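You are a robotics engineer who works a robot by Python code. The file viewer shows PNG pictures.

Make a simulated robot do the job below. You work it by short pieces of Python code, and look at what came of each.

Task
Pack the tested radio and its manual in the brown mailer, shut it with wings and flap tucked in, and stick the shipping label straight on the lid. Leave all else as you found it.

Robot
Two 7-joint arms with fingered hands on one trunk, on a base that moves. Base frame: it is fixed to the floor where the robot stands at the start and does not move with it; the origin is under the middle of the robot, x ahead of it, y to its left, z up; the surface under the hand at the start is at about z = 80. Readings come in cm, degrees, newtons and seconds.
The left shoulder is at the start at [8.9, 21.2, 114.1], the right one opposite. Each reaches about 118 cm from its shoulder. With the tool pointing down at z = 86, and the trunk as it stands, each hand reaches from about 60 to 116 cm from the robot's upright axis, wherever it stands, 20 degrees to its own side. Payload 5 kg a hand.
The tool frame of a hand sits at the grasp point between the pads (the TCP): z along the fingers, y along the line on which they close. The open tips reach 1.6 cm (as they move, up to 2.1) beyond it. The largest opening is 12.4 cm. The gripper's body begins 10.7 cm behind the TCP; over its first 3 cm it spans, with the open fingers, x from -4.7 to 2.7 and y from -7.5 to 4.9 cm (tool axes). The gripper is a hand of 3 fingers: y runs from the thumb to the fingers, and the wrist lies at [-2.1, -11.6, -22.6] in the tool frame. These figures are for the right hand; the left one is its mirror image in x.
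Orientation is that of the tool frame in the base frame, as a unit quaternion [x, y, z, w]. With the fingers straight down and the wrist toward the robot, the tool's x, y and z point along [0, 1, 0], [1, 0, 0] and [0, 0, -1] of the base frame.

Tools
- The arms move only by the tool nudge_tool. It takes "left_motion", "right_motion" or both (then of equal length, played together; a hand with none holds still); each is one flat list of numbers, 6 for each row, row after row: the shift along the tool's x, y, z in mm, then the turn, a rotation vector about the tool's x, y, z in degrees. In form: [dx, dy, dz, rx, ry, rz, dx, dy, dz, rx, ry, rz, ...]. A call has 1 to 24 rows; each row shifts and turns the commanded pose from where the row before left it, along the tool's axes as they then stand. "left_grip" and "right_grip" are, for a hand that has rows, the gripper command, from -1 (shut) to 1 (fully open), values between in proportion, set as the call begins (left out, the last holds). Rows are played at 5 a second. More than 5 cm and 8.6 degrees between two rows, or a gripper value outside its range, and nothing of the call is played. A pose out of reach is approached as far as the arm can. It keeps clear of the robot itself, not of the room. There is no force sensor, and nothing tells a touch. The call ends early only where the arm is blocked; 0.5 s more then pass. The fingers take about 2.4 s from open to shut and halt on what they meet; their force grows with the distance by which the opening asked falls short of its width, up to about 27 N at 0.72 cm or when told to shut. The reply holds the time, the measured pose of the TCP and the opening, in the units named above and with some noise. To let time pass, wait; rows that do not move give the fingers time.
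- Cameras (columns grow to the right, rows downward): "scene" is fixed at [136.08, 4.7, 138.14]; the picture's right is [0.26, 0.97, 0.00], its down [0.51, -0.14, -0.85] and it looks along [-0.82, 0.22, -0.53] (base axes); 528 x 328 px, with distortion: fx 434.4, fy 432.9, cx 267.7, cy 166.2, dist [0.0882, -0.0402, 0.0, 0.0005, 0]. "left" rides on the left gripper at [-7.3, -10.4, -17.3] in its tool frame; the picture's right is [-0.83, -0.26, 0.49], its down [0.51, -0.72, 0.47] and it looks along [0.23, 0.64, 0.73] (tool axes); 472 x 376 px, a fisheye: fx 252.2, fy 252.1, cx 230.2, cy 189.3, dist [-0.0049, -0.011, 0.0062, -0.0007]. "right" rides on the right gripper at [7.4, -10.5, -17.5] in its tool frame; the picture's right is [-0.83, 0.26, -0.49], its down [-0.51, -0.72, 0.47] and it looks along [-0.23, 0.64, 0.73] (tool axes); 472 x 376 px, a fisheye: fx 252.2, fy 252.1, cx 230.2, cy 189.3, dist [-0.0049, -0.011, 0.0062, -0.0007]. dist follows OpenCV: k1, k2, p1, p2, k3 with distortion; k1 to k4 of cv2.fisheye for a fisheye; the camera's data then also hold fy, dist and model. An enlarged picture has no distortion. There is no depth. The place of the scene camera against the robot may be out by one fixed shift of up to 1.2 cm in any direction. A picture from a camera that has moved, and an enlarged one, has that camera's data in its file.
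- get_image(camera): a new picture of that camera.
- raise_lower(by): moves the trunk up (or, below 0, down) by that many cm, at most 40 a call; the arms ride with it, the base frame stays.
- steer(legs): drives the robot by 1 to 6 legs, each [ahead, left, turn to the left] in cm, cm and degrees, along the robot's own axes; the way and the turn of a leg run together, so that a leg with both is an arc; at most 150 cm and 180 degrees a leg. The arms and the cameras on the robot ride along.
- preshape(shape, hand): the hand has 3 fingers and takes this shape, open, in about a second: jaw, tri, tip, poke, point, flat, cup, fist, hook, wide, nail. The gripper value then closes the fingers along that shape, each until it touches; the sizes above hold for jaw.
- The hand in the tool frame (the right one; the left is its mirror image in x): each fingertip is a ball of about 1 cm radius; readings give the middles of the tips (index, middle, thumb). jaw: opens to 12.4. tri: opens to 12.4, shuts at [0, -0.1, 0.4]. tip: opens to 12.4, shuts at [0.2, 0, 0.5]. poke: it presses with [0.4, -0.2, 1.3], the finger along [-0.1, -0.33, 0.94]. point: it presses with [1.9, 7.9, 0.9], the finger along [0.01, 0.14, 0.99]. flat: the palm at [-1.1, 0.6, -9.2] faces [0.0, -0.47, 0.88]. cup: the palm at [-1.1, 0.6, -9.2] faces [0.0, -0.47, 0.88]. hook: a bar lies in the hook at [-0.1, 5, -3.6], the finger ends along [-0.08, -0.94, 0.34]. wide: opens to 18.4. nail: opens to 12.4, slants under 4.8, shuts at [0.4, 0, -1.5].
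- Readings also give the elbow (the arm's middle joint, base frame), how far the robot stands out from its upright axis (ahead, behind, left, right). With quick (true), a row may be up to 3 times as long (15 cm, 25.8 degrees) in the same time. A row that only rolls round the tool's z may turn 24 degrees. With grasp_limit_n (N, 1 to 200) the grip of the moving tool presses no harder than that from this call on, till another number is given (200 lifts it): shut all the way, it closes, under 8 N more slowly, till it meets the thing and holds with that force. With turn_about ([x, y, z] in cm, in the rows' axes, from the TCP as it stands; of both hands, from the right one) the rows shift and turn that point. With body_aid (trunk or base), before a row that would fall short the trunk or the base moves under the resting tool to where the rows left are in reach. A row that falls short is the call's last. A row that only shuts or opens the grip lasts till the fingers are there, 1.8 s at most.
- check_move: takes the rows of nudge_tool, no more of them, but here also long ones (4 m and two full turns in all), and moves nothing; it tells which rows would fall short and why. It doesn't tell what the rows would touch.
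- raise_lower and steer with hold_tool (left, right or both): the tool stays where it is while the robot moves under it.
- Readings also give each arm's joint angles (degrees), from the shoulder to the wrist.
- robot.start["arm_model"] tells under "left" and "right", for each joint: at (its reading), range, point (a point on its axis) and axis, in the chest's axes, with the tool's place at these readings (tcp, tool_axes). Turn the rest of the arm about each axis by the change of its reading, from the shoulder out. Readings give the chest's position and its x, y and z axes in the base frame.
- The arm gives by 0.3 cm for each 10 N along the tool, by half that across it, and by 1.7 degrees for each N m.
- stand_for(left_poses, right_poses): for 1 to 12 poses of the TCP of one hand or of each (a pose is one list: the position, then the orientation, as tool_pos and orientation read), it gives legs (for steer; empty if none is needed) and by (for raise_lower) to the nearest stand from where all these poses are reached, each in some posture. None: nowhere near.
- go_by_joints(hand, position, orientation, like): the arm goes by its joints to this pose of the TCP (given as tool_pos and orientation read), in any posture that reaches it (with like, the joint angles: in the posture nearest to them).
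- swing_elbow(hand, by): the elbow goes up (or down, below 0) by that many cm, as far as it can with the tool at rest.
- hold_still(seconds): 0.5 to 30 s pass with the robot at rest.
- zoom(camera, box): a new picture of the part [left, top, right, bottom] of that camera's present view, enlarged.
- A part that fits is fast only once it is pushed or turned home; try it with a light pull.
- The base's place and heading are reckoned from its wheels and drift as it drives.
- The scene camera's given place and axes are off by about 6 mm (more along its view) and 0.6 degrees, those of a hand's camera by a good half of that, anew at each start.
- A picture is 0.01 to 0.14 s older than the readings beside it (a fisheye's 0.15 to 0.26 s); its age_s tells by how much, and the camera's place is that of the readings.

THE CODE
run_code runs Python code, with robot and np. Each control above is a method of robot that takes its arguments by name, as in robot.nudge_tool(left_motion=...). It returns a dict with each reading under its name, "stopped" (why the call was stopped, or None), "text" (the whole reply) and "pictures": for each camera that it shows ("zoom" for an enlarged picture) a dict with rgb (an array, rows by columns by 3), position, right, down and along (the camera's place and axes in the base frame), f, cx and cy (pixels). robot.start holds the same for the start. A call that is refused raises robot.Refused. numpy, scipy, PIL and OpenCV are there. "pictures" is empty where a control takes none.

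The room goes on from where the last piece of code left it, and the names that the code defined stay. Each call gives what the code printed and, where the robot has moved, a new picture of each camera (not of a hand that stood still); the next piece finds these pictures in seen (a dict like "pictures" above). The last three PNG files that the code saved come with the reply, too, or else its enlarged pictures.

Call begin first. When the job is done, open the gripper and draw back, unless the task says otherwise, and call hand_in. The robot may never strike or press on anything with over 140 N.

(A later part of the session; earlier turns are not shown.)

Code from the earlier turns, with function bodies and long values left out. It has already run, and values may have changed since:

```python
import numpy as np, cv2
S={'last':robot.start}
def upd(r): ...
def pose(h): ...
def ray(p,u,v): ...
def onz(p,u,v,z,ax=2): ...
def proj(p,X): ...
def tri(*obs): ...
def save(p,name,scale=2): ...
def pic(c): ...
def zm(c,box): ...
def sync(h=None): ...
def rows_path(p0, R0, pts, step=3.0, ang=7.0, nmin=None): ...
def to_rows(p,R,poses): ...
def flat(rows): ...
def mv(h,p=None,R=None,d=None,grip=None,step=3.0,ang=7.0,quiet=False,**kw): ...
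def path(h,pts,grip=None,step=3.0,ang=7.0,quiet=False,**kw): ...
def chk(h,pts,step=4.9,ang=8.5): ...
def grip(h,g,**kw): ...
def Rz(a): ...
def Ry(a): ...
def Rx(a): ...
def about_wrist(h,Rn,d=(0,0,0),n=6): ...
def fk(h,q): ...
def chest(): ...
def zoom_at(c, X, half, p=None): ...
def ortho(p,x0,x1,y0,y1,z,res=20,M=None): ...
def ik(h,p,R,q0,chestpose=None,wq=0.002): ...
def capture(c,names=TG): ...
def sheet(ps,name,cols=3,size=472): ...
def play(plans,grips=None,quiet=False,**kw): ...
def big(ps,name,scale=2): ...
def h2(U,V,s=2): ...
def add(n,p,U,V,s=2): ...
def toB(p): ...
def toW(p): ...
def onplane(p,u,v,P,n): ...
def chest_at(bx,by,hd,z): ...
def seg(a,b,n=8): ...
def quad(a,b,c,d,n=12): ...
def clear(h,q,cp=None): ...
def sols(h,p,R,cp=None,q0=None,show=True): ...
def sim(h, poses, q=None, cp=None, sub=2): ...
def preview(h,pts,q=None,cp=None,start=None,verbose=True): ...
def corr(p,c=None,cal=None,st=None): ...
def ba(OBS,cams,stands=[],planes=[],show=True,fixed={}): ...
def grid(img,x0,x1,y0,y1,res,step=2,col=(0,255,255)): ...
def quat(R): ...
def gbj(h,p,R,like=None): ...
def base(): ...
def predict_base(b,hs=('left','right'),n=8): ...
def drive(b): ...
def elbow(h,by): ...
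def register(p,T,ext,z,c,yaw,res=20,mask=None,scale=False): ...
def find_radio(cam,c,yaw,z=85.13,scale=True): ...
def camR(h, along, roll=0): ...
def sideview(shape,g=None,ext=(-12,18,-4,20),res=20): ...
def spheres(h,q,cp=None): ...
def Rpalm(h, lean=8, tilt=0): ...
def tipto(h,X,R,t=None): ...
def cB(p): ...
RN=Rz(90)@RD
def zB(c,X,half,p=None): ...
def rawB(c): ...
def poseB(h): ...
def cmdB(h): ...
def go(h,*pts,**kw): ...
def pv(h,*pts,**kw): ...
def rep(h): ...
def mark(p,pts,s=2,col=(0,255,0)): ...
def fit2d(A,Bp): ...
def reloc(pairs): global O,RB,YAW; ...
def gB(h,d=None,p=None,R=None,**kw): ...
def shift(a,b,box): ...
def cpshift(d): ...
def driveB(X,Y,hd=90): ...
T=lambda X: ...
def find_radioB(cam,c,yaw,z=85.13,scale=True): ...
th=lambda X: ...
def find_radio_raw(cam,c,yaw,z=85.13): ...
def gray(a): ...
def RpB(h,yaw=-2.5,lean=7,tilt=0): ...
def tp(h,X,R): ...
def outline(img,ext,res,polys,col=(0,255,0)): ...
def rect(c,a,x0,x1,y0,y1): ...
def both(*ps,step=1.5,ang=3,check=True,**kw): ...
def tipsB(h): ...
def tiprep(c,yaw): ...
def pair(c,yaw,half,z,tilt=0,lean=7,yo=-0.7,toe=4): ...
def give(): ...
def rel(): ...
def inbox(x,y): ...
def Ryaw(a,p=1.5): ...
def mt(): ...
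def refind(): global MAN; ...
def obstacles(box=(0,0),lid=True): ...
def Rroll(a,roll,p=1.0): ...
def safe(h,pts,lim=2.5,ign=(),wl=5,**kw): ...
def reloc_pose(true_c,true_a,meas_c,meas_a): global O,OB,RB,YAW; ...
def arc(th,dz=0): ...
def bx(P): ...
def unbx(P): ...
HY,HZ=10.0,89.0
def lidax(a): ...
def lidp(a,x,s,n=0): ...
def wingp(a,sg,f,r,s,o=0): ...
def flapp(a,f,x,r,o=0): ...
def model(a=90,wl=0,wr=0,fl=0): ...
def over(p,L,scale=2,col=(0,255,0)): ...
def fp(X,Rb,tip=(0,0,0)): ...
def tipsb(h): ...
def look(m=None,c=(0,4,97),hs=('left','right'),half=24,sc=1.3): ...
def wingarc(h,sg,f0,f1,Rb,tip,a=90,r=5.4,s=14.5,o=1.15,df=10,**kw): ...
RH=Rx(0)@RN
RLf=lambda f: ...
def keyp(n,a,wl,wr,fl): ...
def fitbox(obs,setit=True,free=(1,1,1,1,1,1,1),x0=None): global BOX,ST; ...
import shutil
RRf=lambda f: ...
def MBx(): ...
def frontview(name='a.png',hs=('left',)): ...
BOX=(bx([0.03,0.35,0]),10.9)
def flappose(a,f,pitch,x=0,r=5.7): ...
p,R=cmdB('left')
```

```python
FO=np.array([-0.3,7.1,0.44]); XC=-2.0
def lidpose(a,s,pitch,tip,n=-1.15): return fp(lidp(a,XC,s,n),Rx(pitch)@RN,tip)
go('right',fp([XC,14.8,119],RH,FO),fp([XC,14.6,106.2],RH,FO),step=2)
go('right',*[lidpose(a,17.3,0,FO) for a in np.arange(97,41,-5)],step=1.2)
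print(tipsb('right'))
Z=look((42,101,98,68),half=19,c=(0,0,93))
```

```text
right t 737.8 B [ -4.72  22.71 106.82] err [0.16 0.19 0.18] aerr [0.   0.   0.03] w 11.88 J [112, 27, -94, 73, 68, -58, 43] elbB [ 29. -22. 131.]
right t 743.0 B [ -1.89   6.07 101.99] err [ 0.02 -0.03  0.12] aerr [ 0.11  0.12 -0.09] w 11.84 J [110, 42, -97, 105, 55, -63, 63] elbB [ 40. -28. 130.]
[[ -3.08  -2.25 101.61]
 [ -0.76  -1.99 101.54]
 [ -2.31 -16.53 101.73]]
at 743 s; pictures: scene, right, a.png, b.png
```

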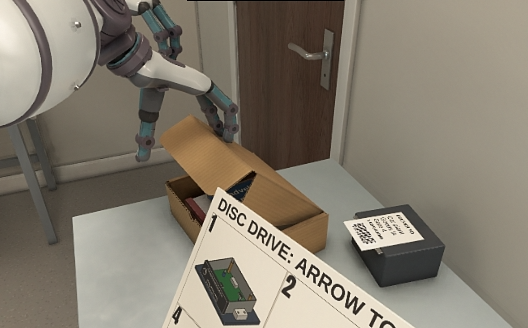

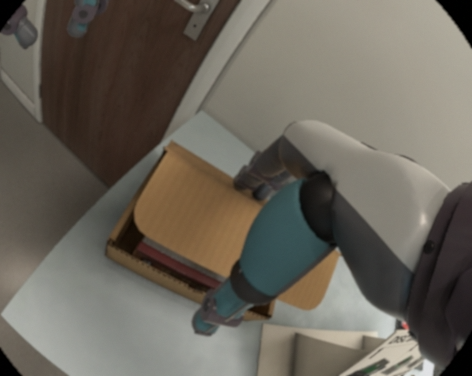

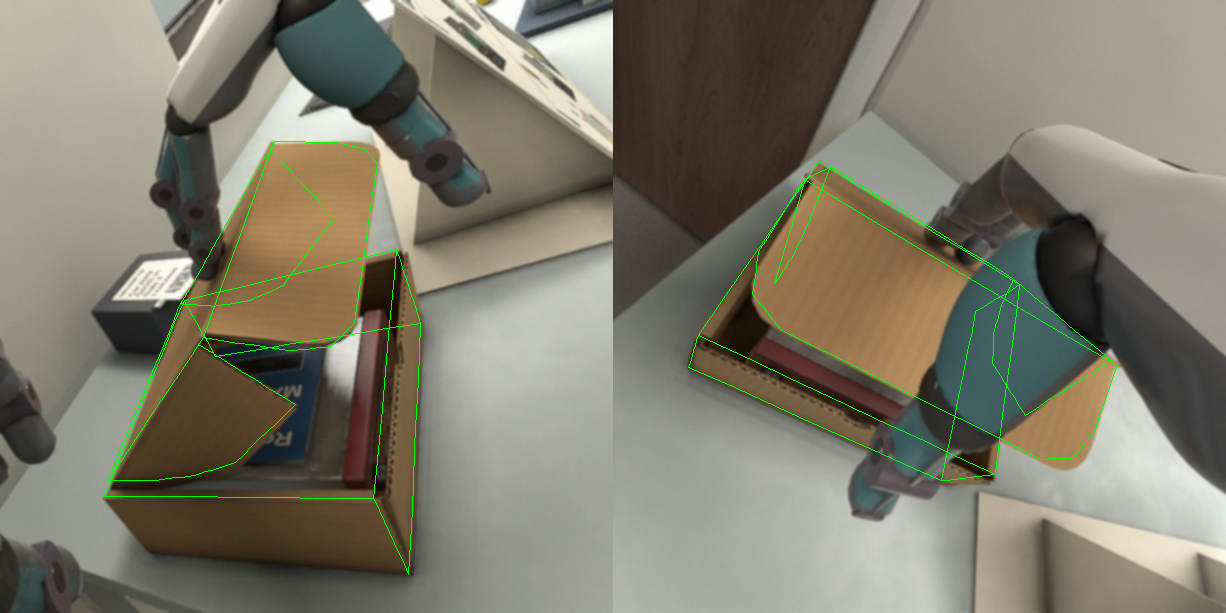

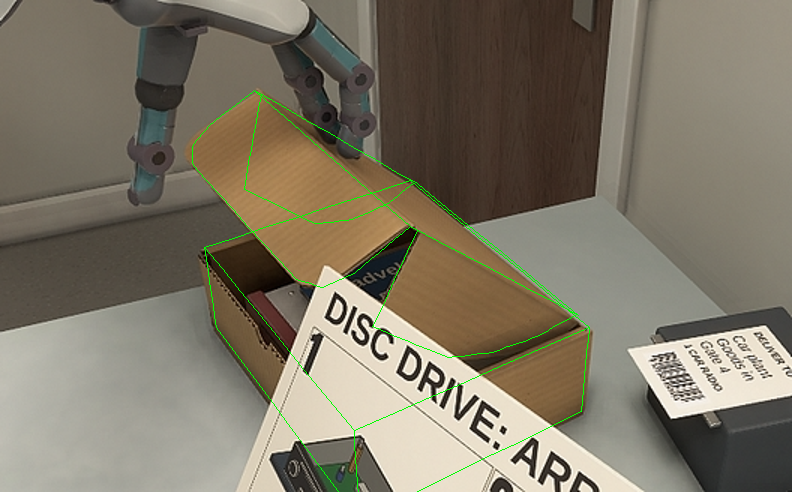

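```python
FH=np.array([-0.3,4.0,0.45]); TH=np.array([0,-4.03,0.32])
p,R=lidpose(42,17.3,0,FH)
gB('right',p=p,R=R,step=0.55,grip=0.0)
print(S['last']['right_fingertips'])
def tuckpose(a,f,r=4.5,da=0):
    T=flapp(a,f,XC,r,1.15); u,w=lidax(a); rel=T-np.array([XC,HY,HZ]); sT,nT=rel@u,rel@w
    d=8.03; ds=np.sqrt(d*d-(nT+1.15+da)**2); Fg=lidp(a,XC,sT-ds,-1.15-da)
    pitch=np.degrees(np.arctan2(Fg[2]-T[2],Fg[1]-T[1]))+0.9
    return fp(T,Rx(pitch)@RN,TH),(round(sT-ds,2),round(pitch,1))
for a,f,r in [(40,55,4.0),(38,68,4.3),(34,85,4.5),(29,103,4.5),(22.5,103,4.5),(16,103,4.5)]: print(a,f,tuckpose(a,f,r)[1],flapp(a,f,0,7.4).round(2))
go('right',*[tuckpose(*t)[0] for t in [(40,55,4.0),(38,68,4.3),(36,77,4.4),(34,85,4.5)]],step=0.5,ang=2)
print(tipsb('right'))
Z=look((34,101,98,85),half=16,c=(0,-3,93))
```

```text
right t 744.6 B [ -2.41   9.18 102.11] err [0.06 0.02 0.23] aerr [-0.    0.11 -0.09] w 9.18 J [111, 40, -97, 100, 57, -61, 60] elbB [ 38. -27. 130.]
[[0.84, 6.29, 0.57], [-1.49, 6.75, 0.48], [-0.02, -3.85, 0.36]]
40 55 (np.float64(15.84), np.float64(-11.1)) [  0.   -12.24  99.75]
38 68 (np.float64(15.87), np.float64(-1.2)) [  0.   -11.93  97.43]
34 85 (np.float64(15.42), np.float64(10.5)) [  0.   -10.99  94.27]
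29 103 (np.float64(14.25), np.float64(18.1)) [ 0.   -9.27 91.44]
22.5 103 (np.float64(14.25), np.float64(24.6)) [ 0.   -9.42 89.24]
16 103 (np.float64(14.25), np.float64(31.1)) [ 0.   -9.32 87.04]
right t 748.7 B [-2.02  9.18 98.43] err [0.13 0.04 0.14] aerr [-0.09  0.1   0.11] w 9.14 J [106, 42, -98, 105, 39, -56, 71] elbB [ 40. -28. 126.]
[[-2.71  0.15 99.  ]
 [-0.38  0.59 99.17]
 [-1.78 -9.77 97.28]]
at 749 s; pictures: scene, right, a.png, b.png
```

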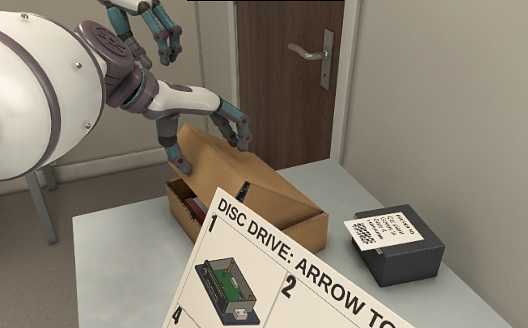

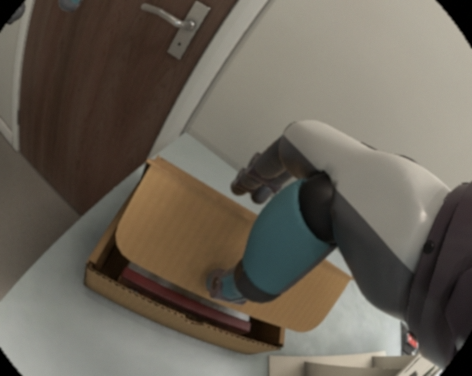

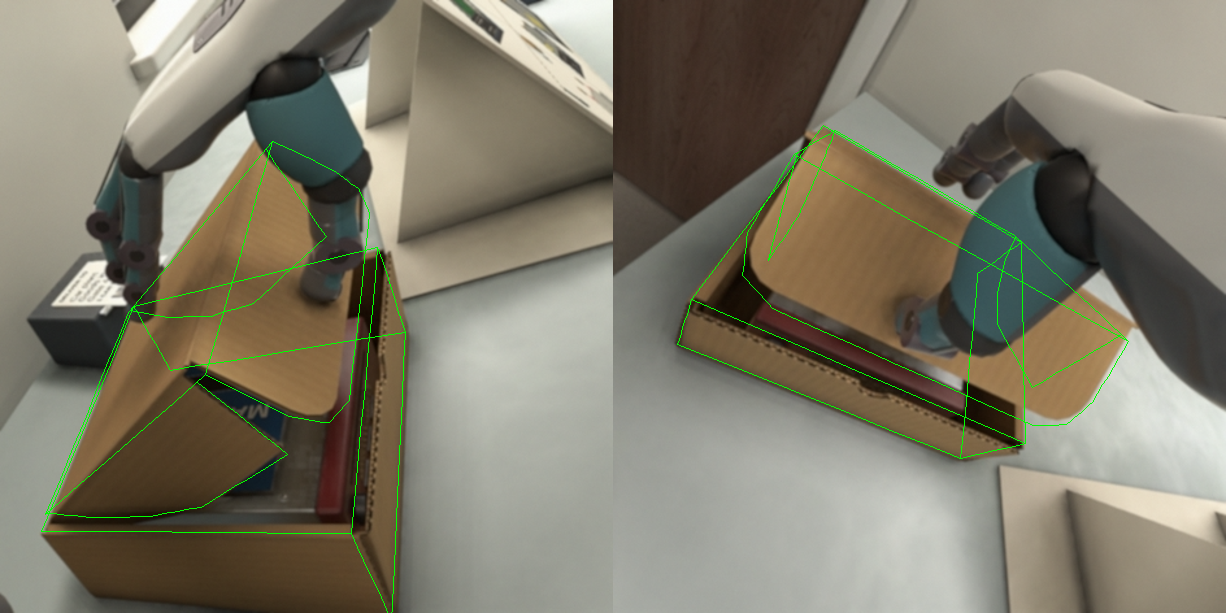

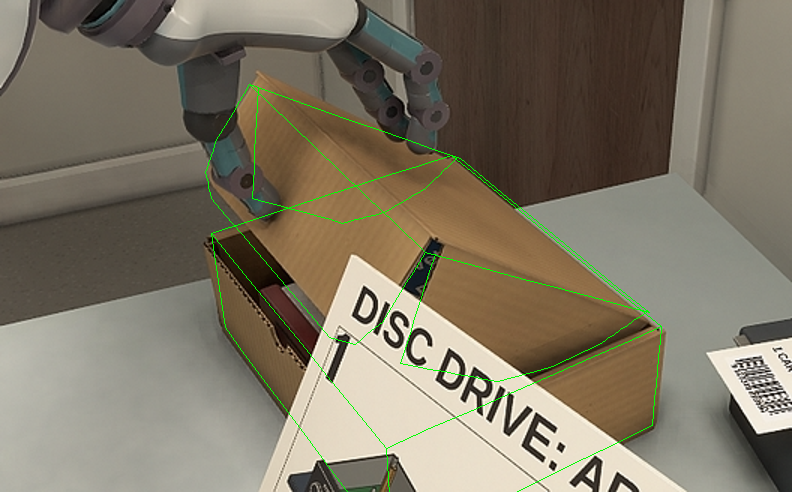

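```python
def tuckpose2(a,f,r=4.7,da=0):
    ft=np.array(S['last']['right_fingertips']); Tt=ft[2]; Fi=ft[0]
    v=(Fi-Tt)[1:]; d=np.linalg.norm(v); off=np.degrees(np.arctan2(v[1],v[0]))
    T=flapp(a,f,XC,r,1.15); u,w=lidax(a); rel=T-np.array([XC,HY,HZ]); sT,nT=rel@u,rel@w
    ds=np.sqrt(d*d-(nT+1.15+da)**2); Fg=lidp(a,XC,sT-ds,-1.15-da)
    pitch=np.degrees(np.arctan2(Fg[2]-T[2],Fg[1]-T[1]))+off
    return fp(T,Rx(pitch)@RN,Tt),(round(sT-ds,2),round(pitch,1))
print(tuckpose2(33,93)[1],tuckpose2(28,102)[1],tuckpose2(17,102)[1])
go('right',tuckpose2(33,93,4.9)[0],tuckpose2(28,102,4.7)[0],step=0.4,ang=1.5)
print(tipsb('right'),S['last']['right_fingertips'])
Z=look((28,101,98,102),half=14,c=(0,-5,92))
```

```text
(np.float64(12.44), np.float64(3.4)) (np.float64(11.75), np.float64(9.0)) (np.float64(11.75), np.float64(20.0))
right t 753.5 B [-2.05  8.97 95.16] err [ 0.18 -0.17  0.05] aerr [-0.14  0.13 -0.02] w 9.29 J [104, 42, -99, 103, 38, -55, 71] elbB [ 39. -28. 125.]
[[ -2.77  -0.04  95.57]
 [ -0.44   0.4   95.72]
 [ -1.83 -10.19  94.18]] [[0.84, 6.29, 0.57], [-1.49, 6.75, 0.48], [-0.1, -3.96, 0.37]]
at 754 s; pictures: scene, right, a.png, b.png
```

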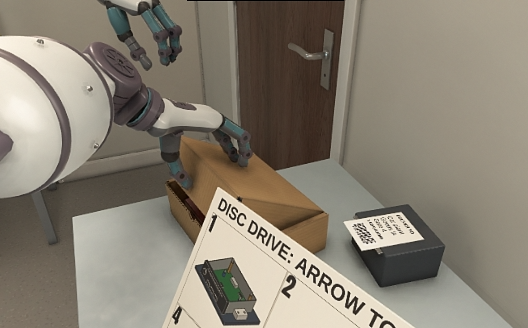

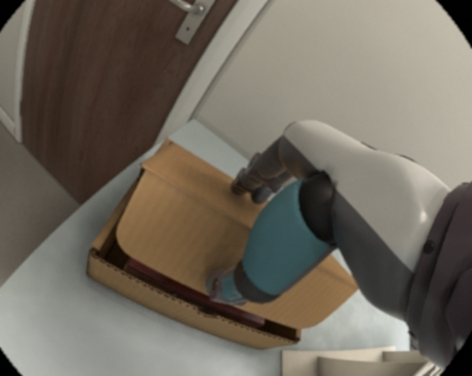

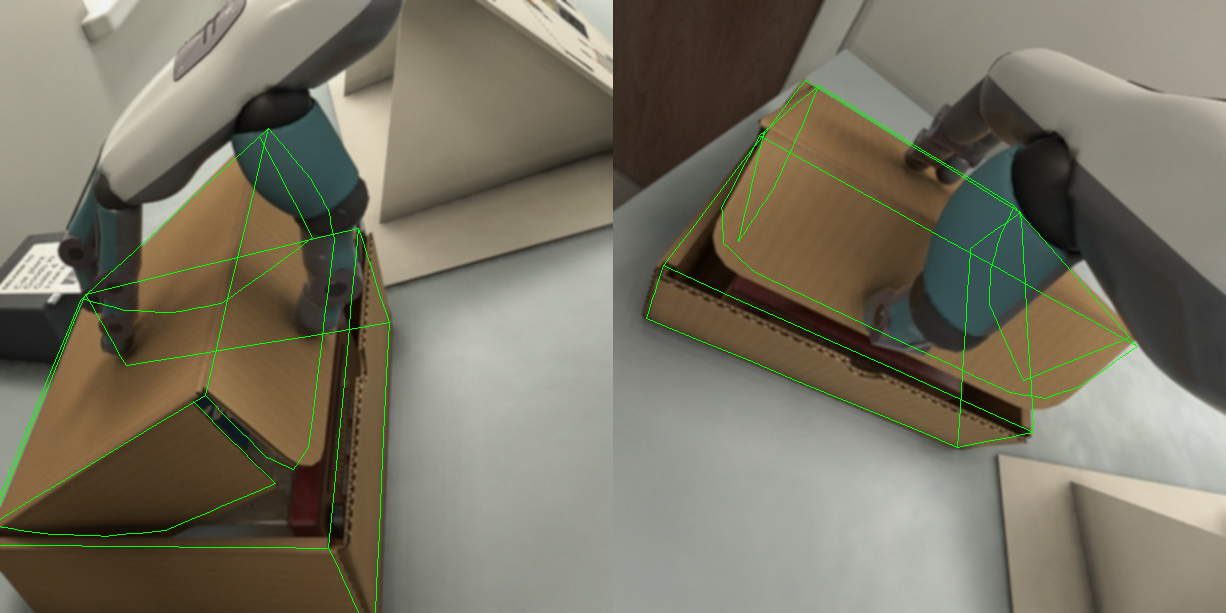

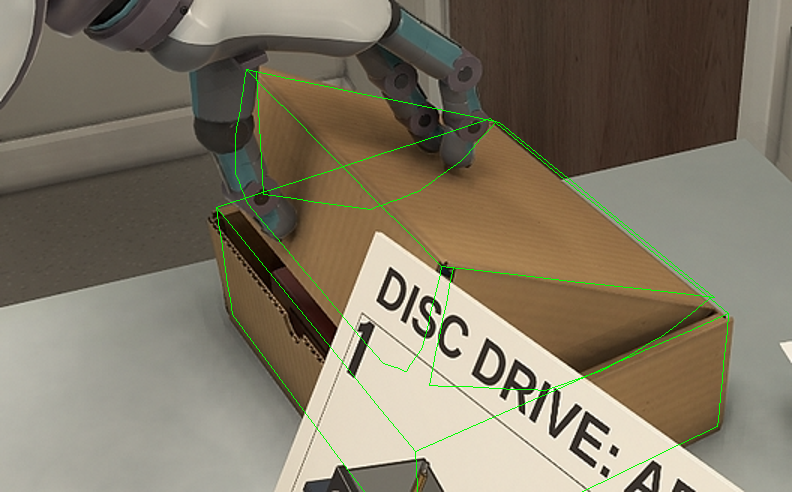

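```python
go('right',tuckpose2(27,106,4.7)[0],tuckpose2(23.7,106,4.7)[0],step=0.3,ang=1.5)
print(tipsb('right'),S['last']['right_fingertips'])
Z=look(None,half=9,c=(-3,-9,89))
```

```text
right t 757.7 B [-2.19  9.26 93.79] err [0.08 0.03 0.11] aerr [-0.09 -0.1   0.02] w 9.13 J [101, 42, -98, 104, 30, -54, 75] elbB [ 40. -29. 123.]
[[-2.86  0.23 94.65]
 [-0.53  0.66 94.85]
 [-1.98 -9.75 92.59]] [[0.84, 6.29, 0.57], [-1.49, 6.75, 0.48], [-0.03, -3.9, 0.33]]
at 758 s; pictures: scene, right, a.png, b.png
```

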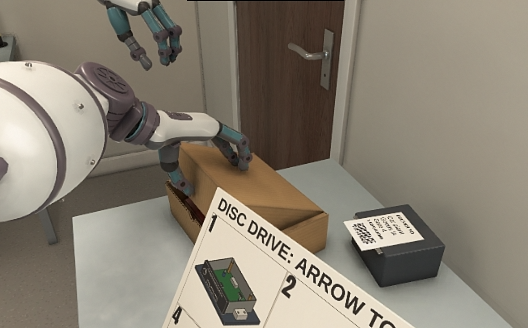

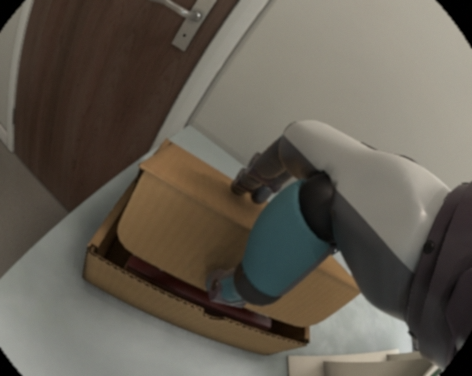

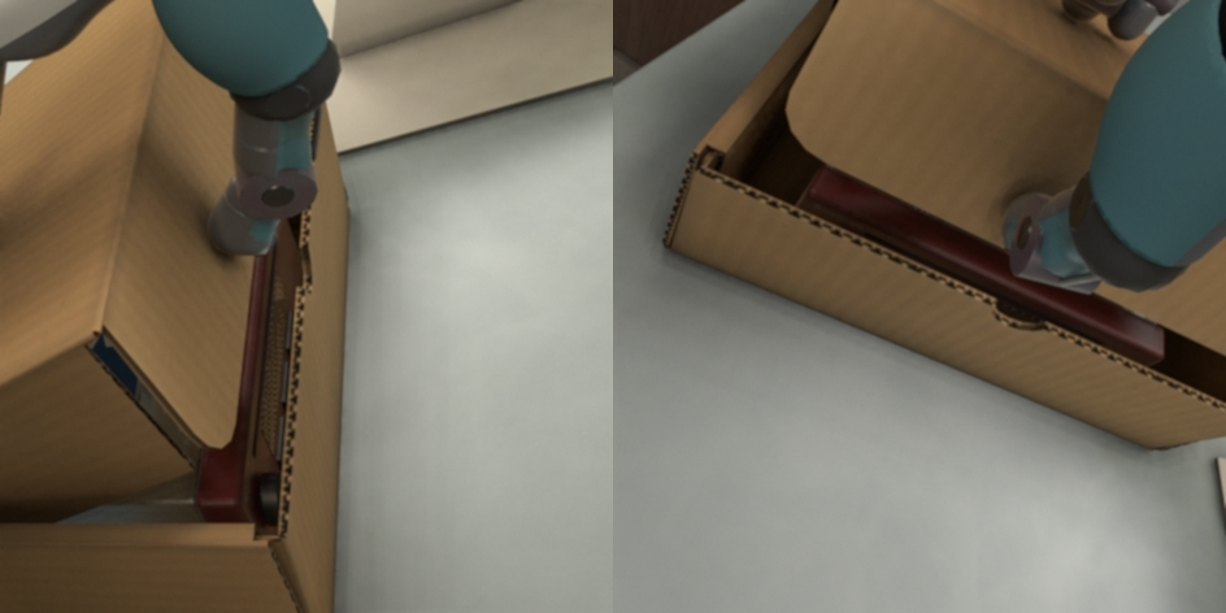

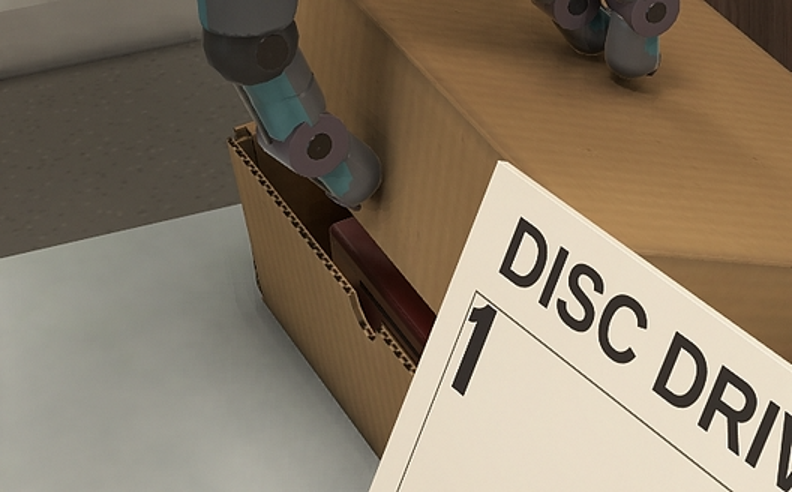

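```python
go('right',tuckpose2(20,105,4.7)[0],tuckpose2(16.3,104,4.7)[0],step=0.3,ang=1.5)
print(tipsb('right'),S['last']['right_fingertips'])
Z=look(None,half=9,c=(-3,-9,89))
```

```text
right t 762.1 B [-1.97  8.39 91.66] err [ 0.11 -0.18  0.07] aerr [-0.01  0.01 -0.12] w 9.12 J [96, 44, -97, 107, 14, -54, 84] elbB [ 41. -30. 120.]
[[ -2.78  -0.85  93.39]
 [ -0.45  -0.45  93.63]
 [ -1.88 -10.38  89.99]] [[0.84, 6.29, 0.57], [-1.49, 6.75, 0.48], [-0.08, -3.83, 0.32]]
at 763 s; pictures: scene, right, a.png, b.png
```

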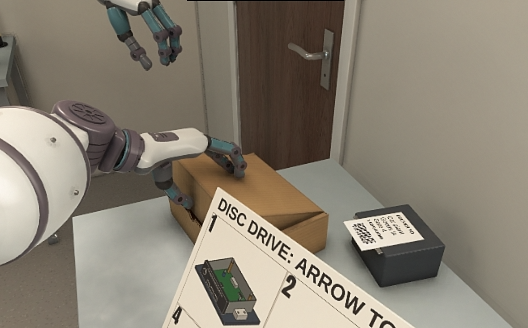

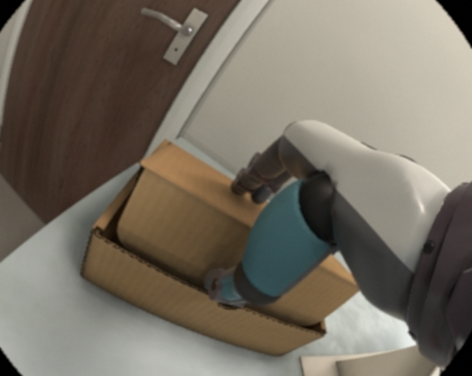

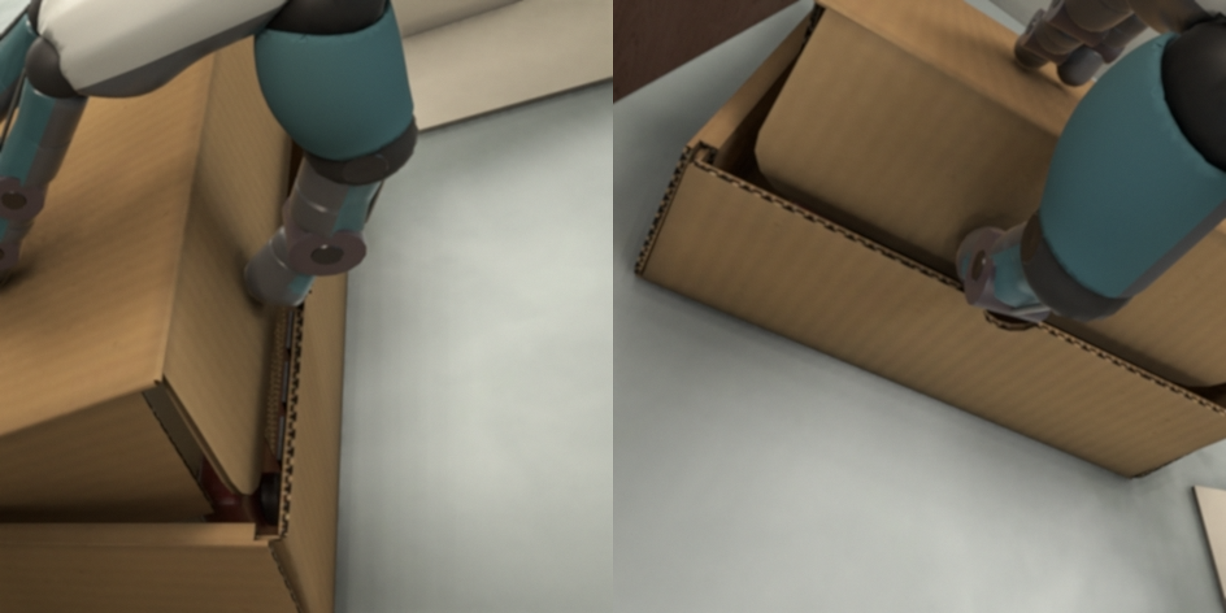

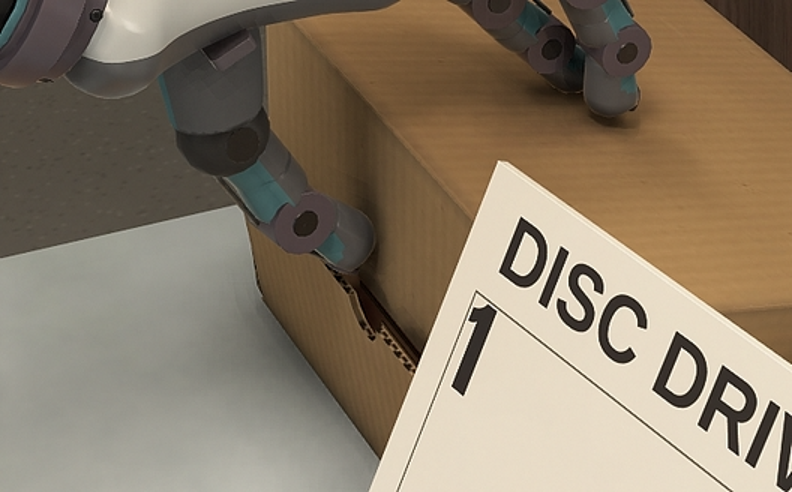

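```python
u,w=lidax(16.3)
gB('right',d=Rz(BOX[1])@(u*3.5),step=0.3)
print(tipsb('right'),S['last']['right_fingertips'])
Z=look(None,half=10,c=(-3,-8,89))
```

```text
right t 767.6 B [-1.46  5.36 92.77] err [0.02 0.09 0.2 ] aerr [ 0.11  0.04 -0.24] w 8.85 J [95, 46, -97, 112, 13, -56, 84] elbB [ 43. -32. 120.]
[[ -2.81  -3.92  94.51]
 [ -0.48  -3.53  94.76]
 [ -2.09 -13.28  91.17]] [[0.84, 6.29, 0.57], [-1.49, 6.75, 0.48], [0.08, -3.64, 0.31]]
at 768 s; pictures: scene, right, a.png, b.png
```

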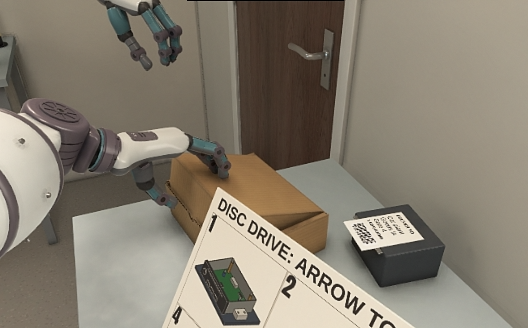

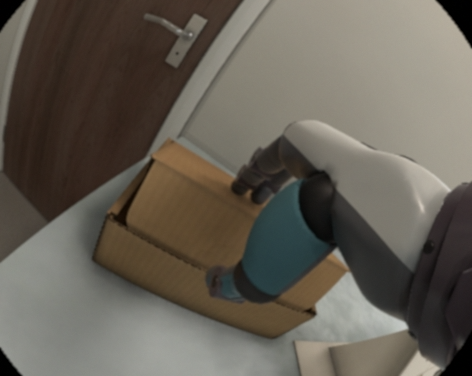

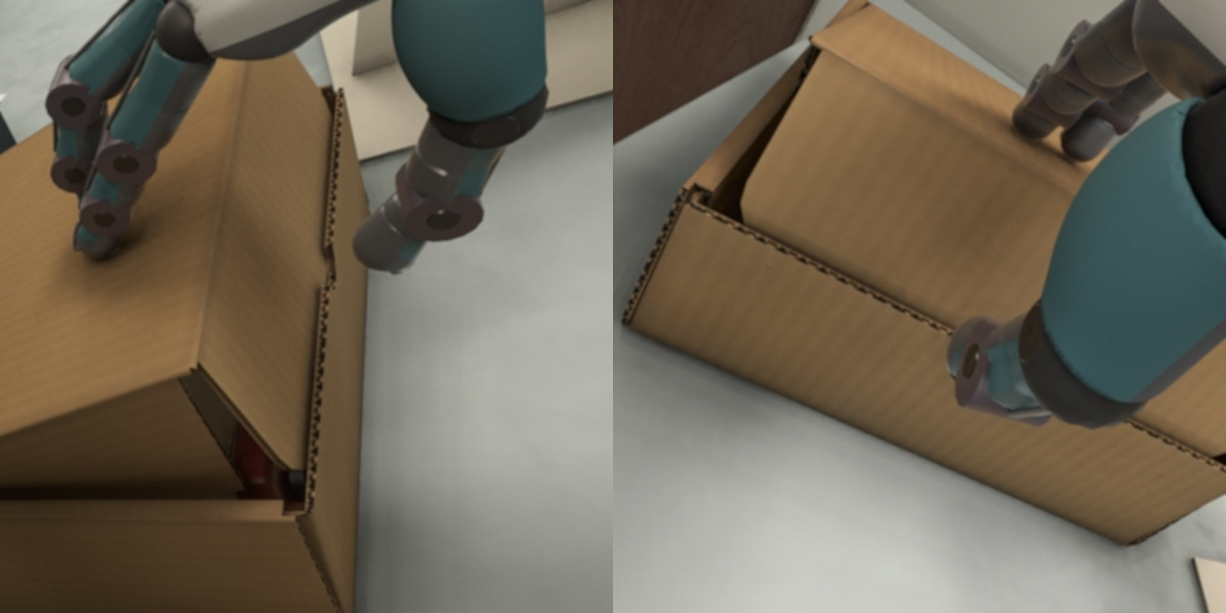

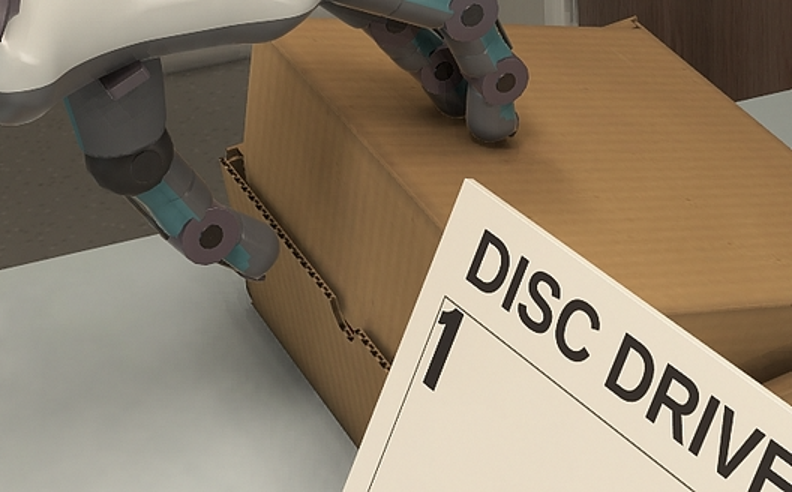

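```python
FI=np.array([-0.3,6.4,0.55])
go('right',*[lidpose(a,15.0,pt,FI) for a,pt in [(14,18),(10,15),(6,12)]],step=0.3,ang=1.5)
print(tipsb('right'),S['last']['right_fingertips'])
Z=look((6,101,98,92),half=15,c=(0,-3,88))
```

```text
right t 772.4 B [-1.36  4.26 91.06] err [0.2  0.11 0.14] aerr [ 0.44  0.22 -0.09] w 8.02 J [99, 45, -100, 111, 25, -57, 79] elbB [ 42. -31. 122.]
[[ -2.83  -5.29  91.75]
 [ -0.6   -4.96  91.93]
 [ -2.14 -13.93  90.03]] [[0.75, 5.82, 0.58], [-1.47, 6.18, 0.47], [0.05, -2.99, 0.39]]
at 773 s; pictures: scene, right, a.png, b.png
```

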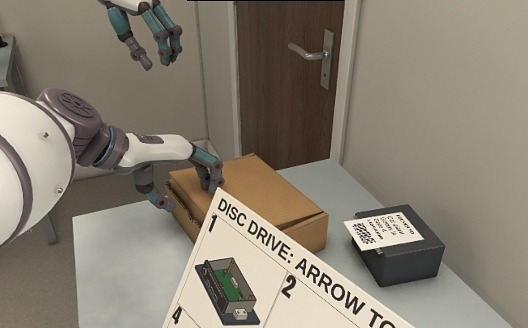

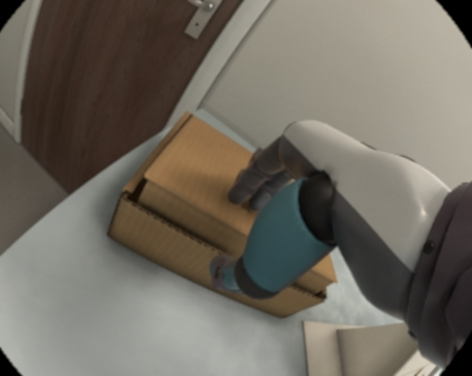

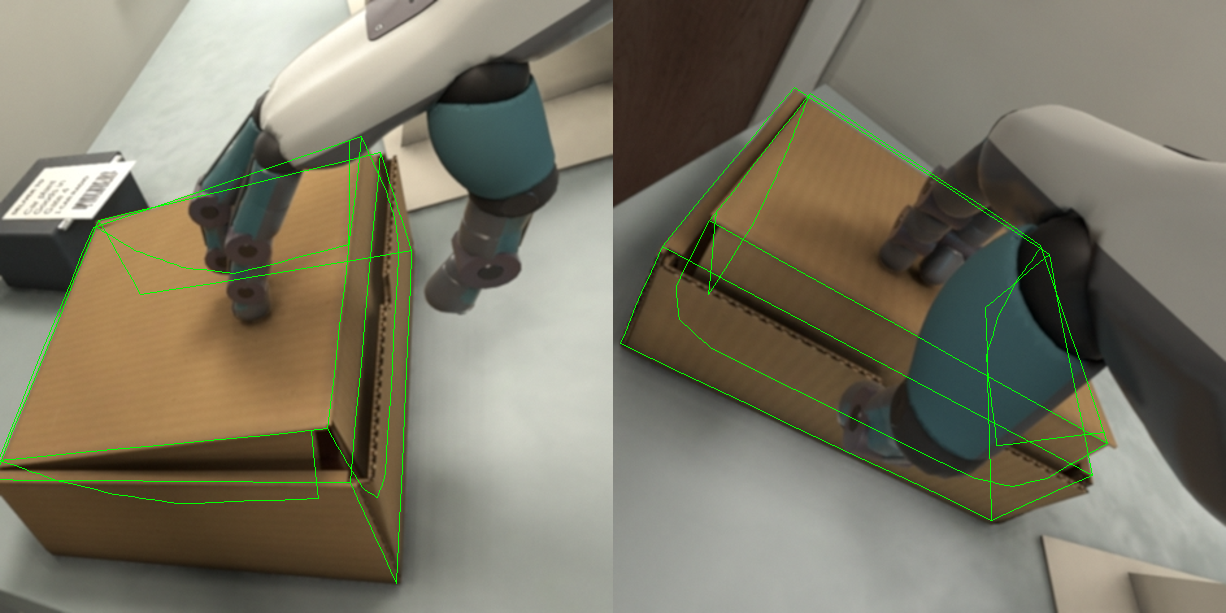

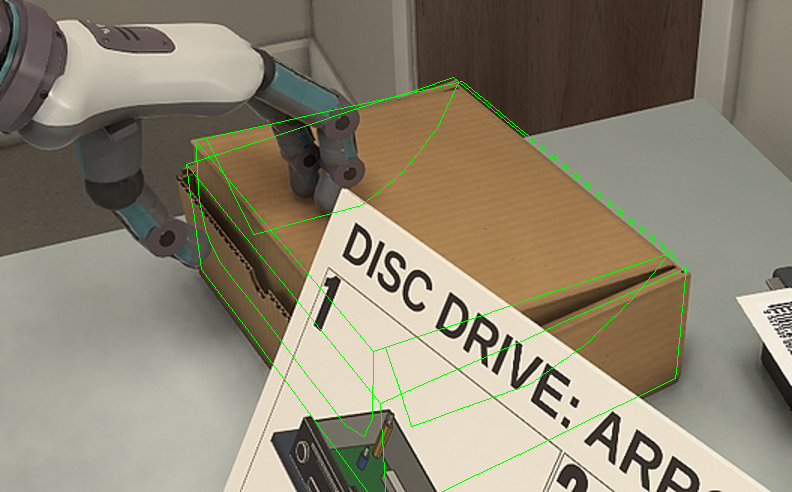

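```python
ft=np.array(S['last']['right_fingertips']); FI=(ft[0]+ft[1])/2
go('right',*[lidpose(a,15.0,pt,FI) for a,pt in [(3,10),(0,8),(-1.2,7)]],step=0.25,ang=1.5)
print(tipsb('right'),S['last']['right_fingertips'])
Z=look((0,101,98,90),half=15,c=(0,-3,88))
```

```text
right t 774.9 B [-1.46  4.28 89.65] err [0.18 0.01 0.02] aerr [ 0.32  0.12 -0.05] w 6.21 J [100, 44, -100, 108, 32, -56, 75] elbB [ 41. -30. 122.]
[[ -2.93  -6.92  89.7 ]
 [ -0.72  -7.02  89.77]
 [ -2.16 -15.2   88.71]] [[0.75, 4.12, 0.48], [-1.46, 4.03, 0.4], [-0.03, -4.22, 0.4]]
at 775 s; pictures: scene, right, a.png, b.png
```

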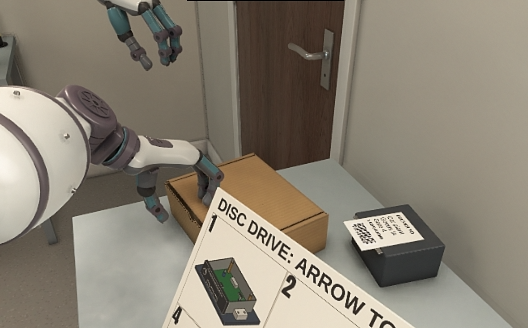

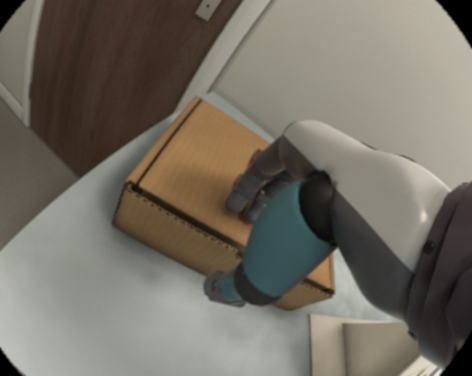

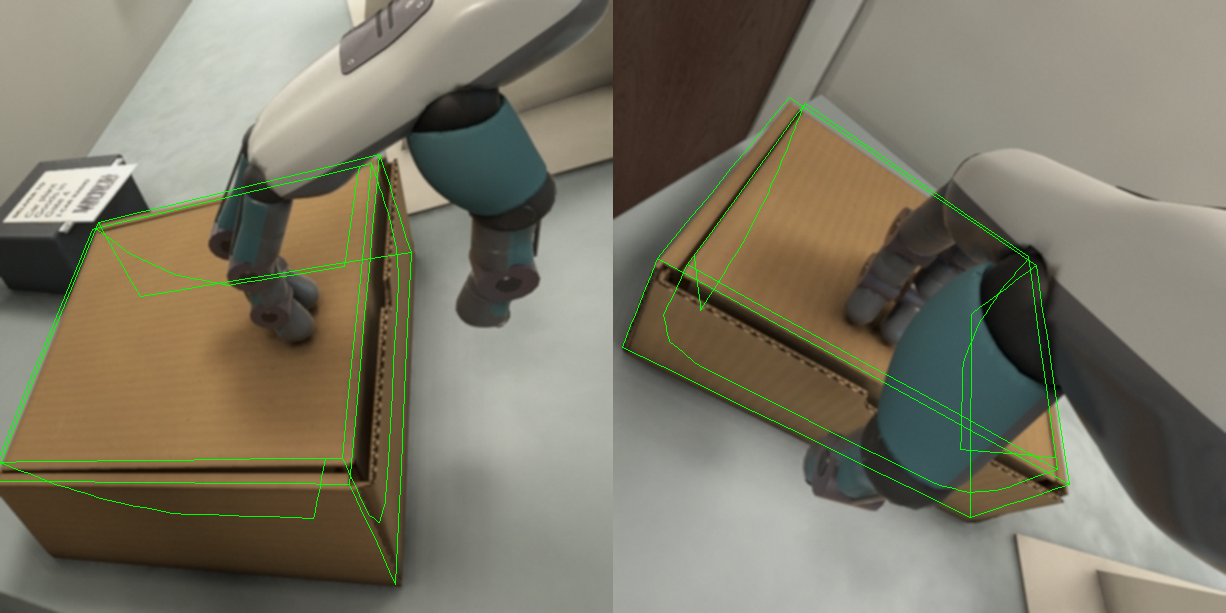

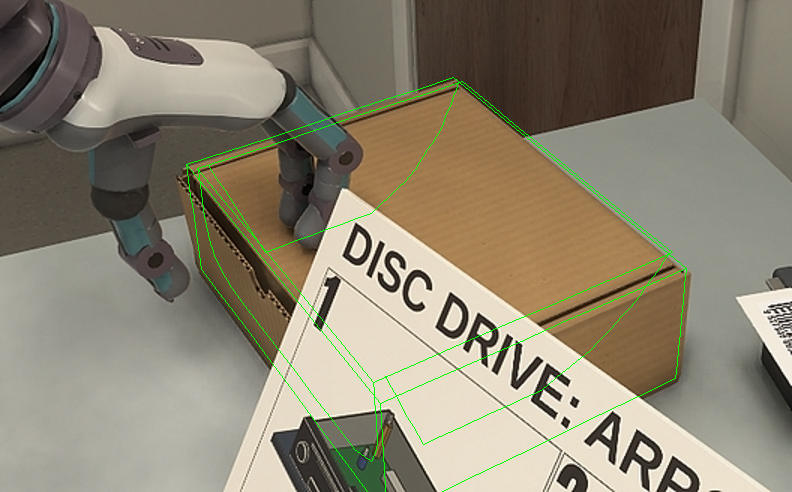

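```python
gB('right',d=[0,0,-0.35],step=0.12); print(tipsb('right'))
upd(robot.hold_still(seconds=4)); rep('right')
Z1=look(None,half=15,c=(0,-3,88)); shutil.copy('a.png','c.png')
gB('right',d=[0,0,1.5],step=0.25,quiet=True)
gB('right',d=[0,0,4],step=1)
upd(robot.hold_still(seconds=3))
Z=look(None,half=15,c=(0,-3,88))
```

```text
right t 775.8 B [-1.58  4.43 89.45] err [0.06 0.16 0.17] aerr [ 0.32  0.12 -0.05] w 6.19 J [100, 44, -100, 108, 32, -56, 75] elbB [ 41. -30. 122.]
[[ -3.02  -6.75  89.5 ]
 [ -0.6   -6.74  89.5 ]
 [ -2.25 -15.03  88.51]]
right t 779.8 B [-1.57  4.44 89.42] err [0.07 0.18 0.14] aerr [ 0.32  0.   -0.05] w 6.15 J [100, 44, -100, 108, 32, -56, 75] elbB [ 41. -30. 122.]
right t 782.5 B [-1.37  4.13 94.93] err [ 0.27 -0.14  0.15] aerr [ 0.32  0.01 -0.17] w 6.15 J [103, 45, -99, 110, 37, -59, 73] elbB [ 41. -30. 125.]
at 786 s; pictures: scene, right, c.png, a.png, b.png
```

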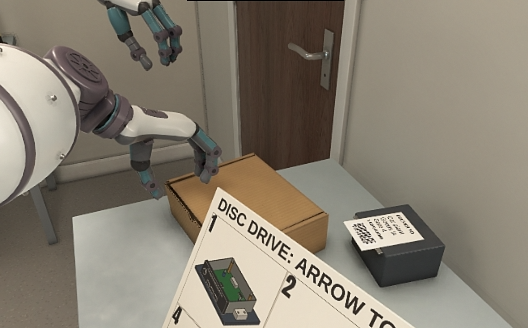

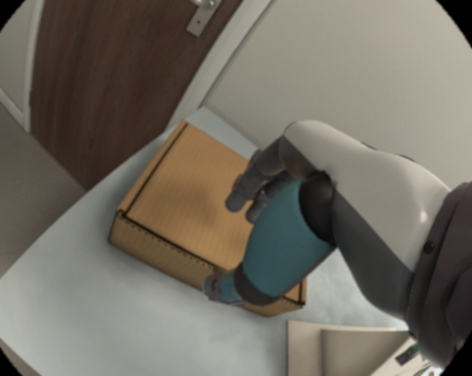

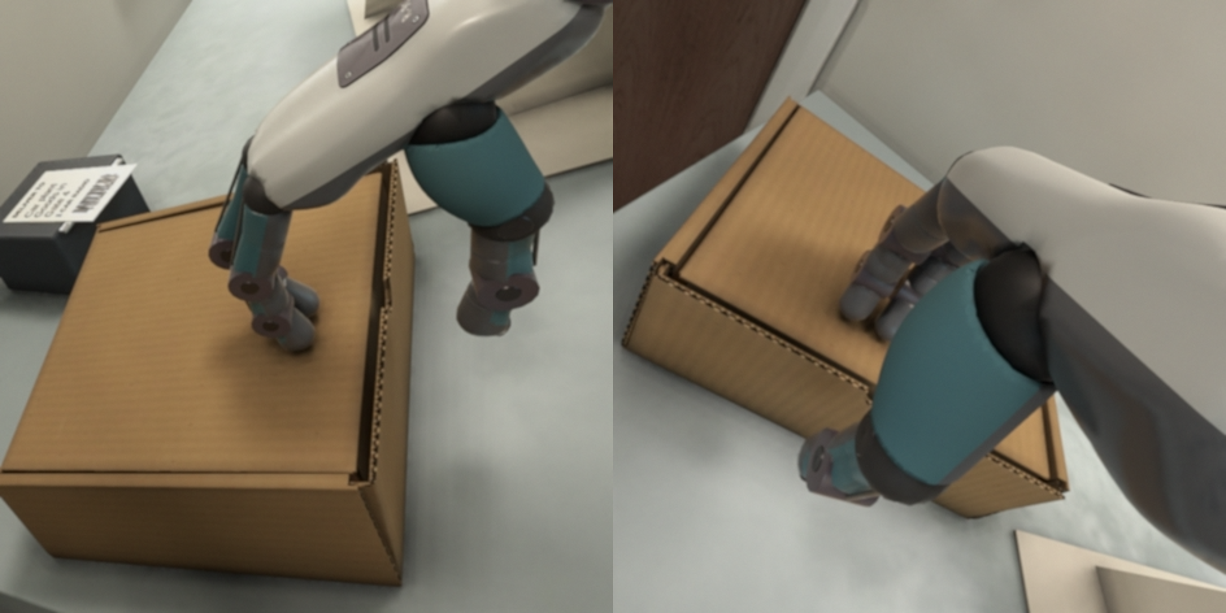

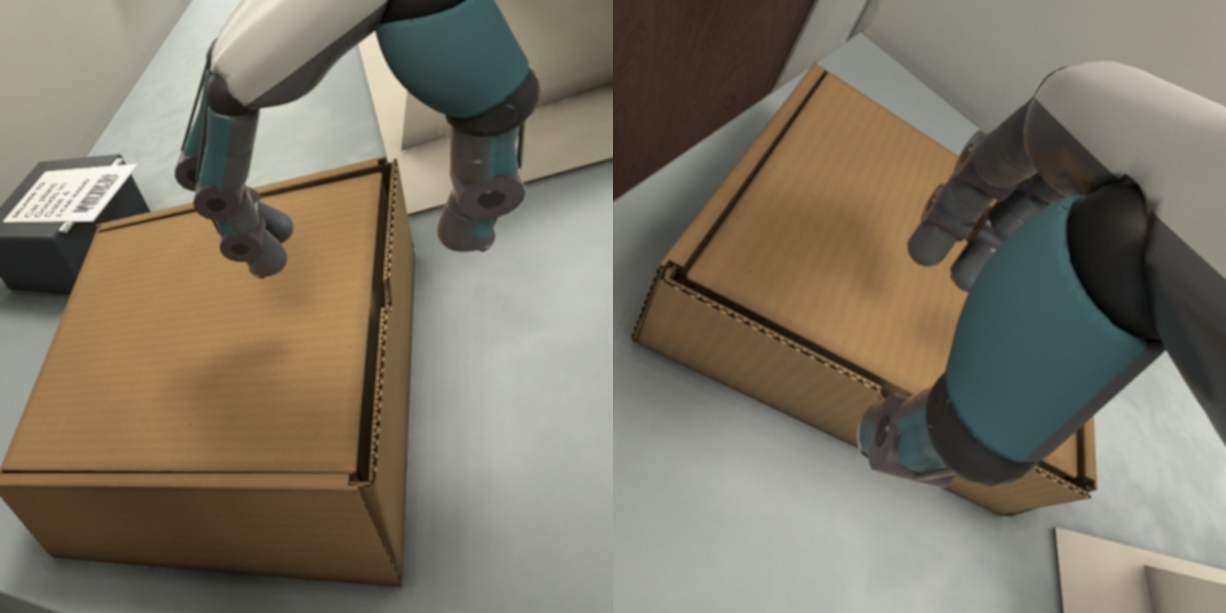

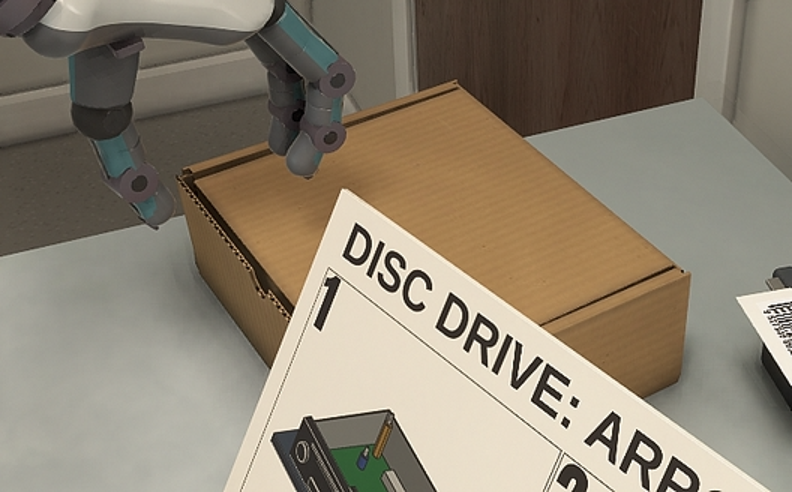

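```python
ST=[-0.7,101,98,90]
RW=Rx(25)@RN; TR_=np.array(S['last']['right_fingertips'][2]); print(TR_)
go('right',fp([3,-13.5,93],RW,TR_),fp([3,-12.8,87.5],RW,TR_),step=1.5,ign=('table',))
go('right',fp([3,-11.8,87.5],RW,TR_),step=0.4,ign=('table',))
go('right',fp([3,-10.6,87.5],RW,TR_),step=0.15,ign=('table',))
upd(robot.hold_still(seconds=1.5)); rep('right'); print(tipsb('right'))
Z1=look(None,half=15,c=(0,-3,88)); shutil.copy('a.png','c.png')
go('right',fp([3,-13,87.5],RW,TR_),step=0.5,ign=('table',))
upd(robot.hold_still(seconds=1.0))
Z=look(ST,half=15,c=(0,-3,88))
```

```text
[-0.03 -4.22  0.4 ]
right t 787.6 B [ 3.27  7.21 89.67] err [0.   0.13 0.02] aerr [-0.17 -0.08 -0.  ] w 6.15 J [91, 50, -97, 109, 4, -50, 87] elbB [ 45. -35. 118.]
right t 788.7 B [ 3.14  8.26 89.88] err [0.05 0.2  0.23] aerr [-0.17 -0.08 -0.  ] w 6.31 J [91, 49, -96, 108, 5, -49, 86] elbB [ 44. -34. 119.]
right t 790.6 B [ 3.06  9.31 89.74] err [0.18 0.06 0.09] aerr [-0.16 -0.17 -0.14] w 6.15 J [92, 48, -97, 106, 5, -48, 86] elbB [ 44. -33. 119.]
right t 792.1 B [ 3.08  9.34 89.76] err [0.2  0.09 0.11] aerr [-0.16 -0.19 -0.03] w 6.19 J [92, 48, -97, 106, 5, -48, 86] elbB [ 44. -33. 119.]
[[  2.44  -2.95  91.05]
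 [  4.86  -2.94  91.06]
 [  3.18 -10.51  87.7 ]]
right t 793.7 B [ 3.42  6.98 89.83] err [0.11 0.09 0.18] aerr [ 0.06 -0.05 -0.12] w 6.18 J [91, 50, -97, 110, 4, -50, 87] elbB [ 45. -35. 119.]
at 795 s; pictures: scene, right, c.png, a.png, b.png
```

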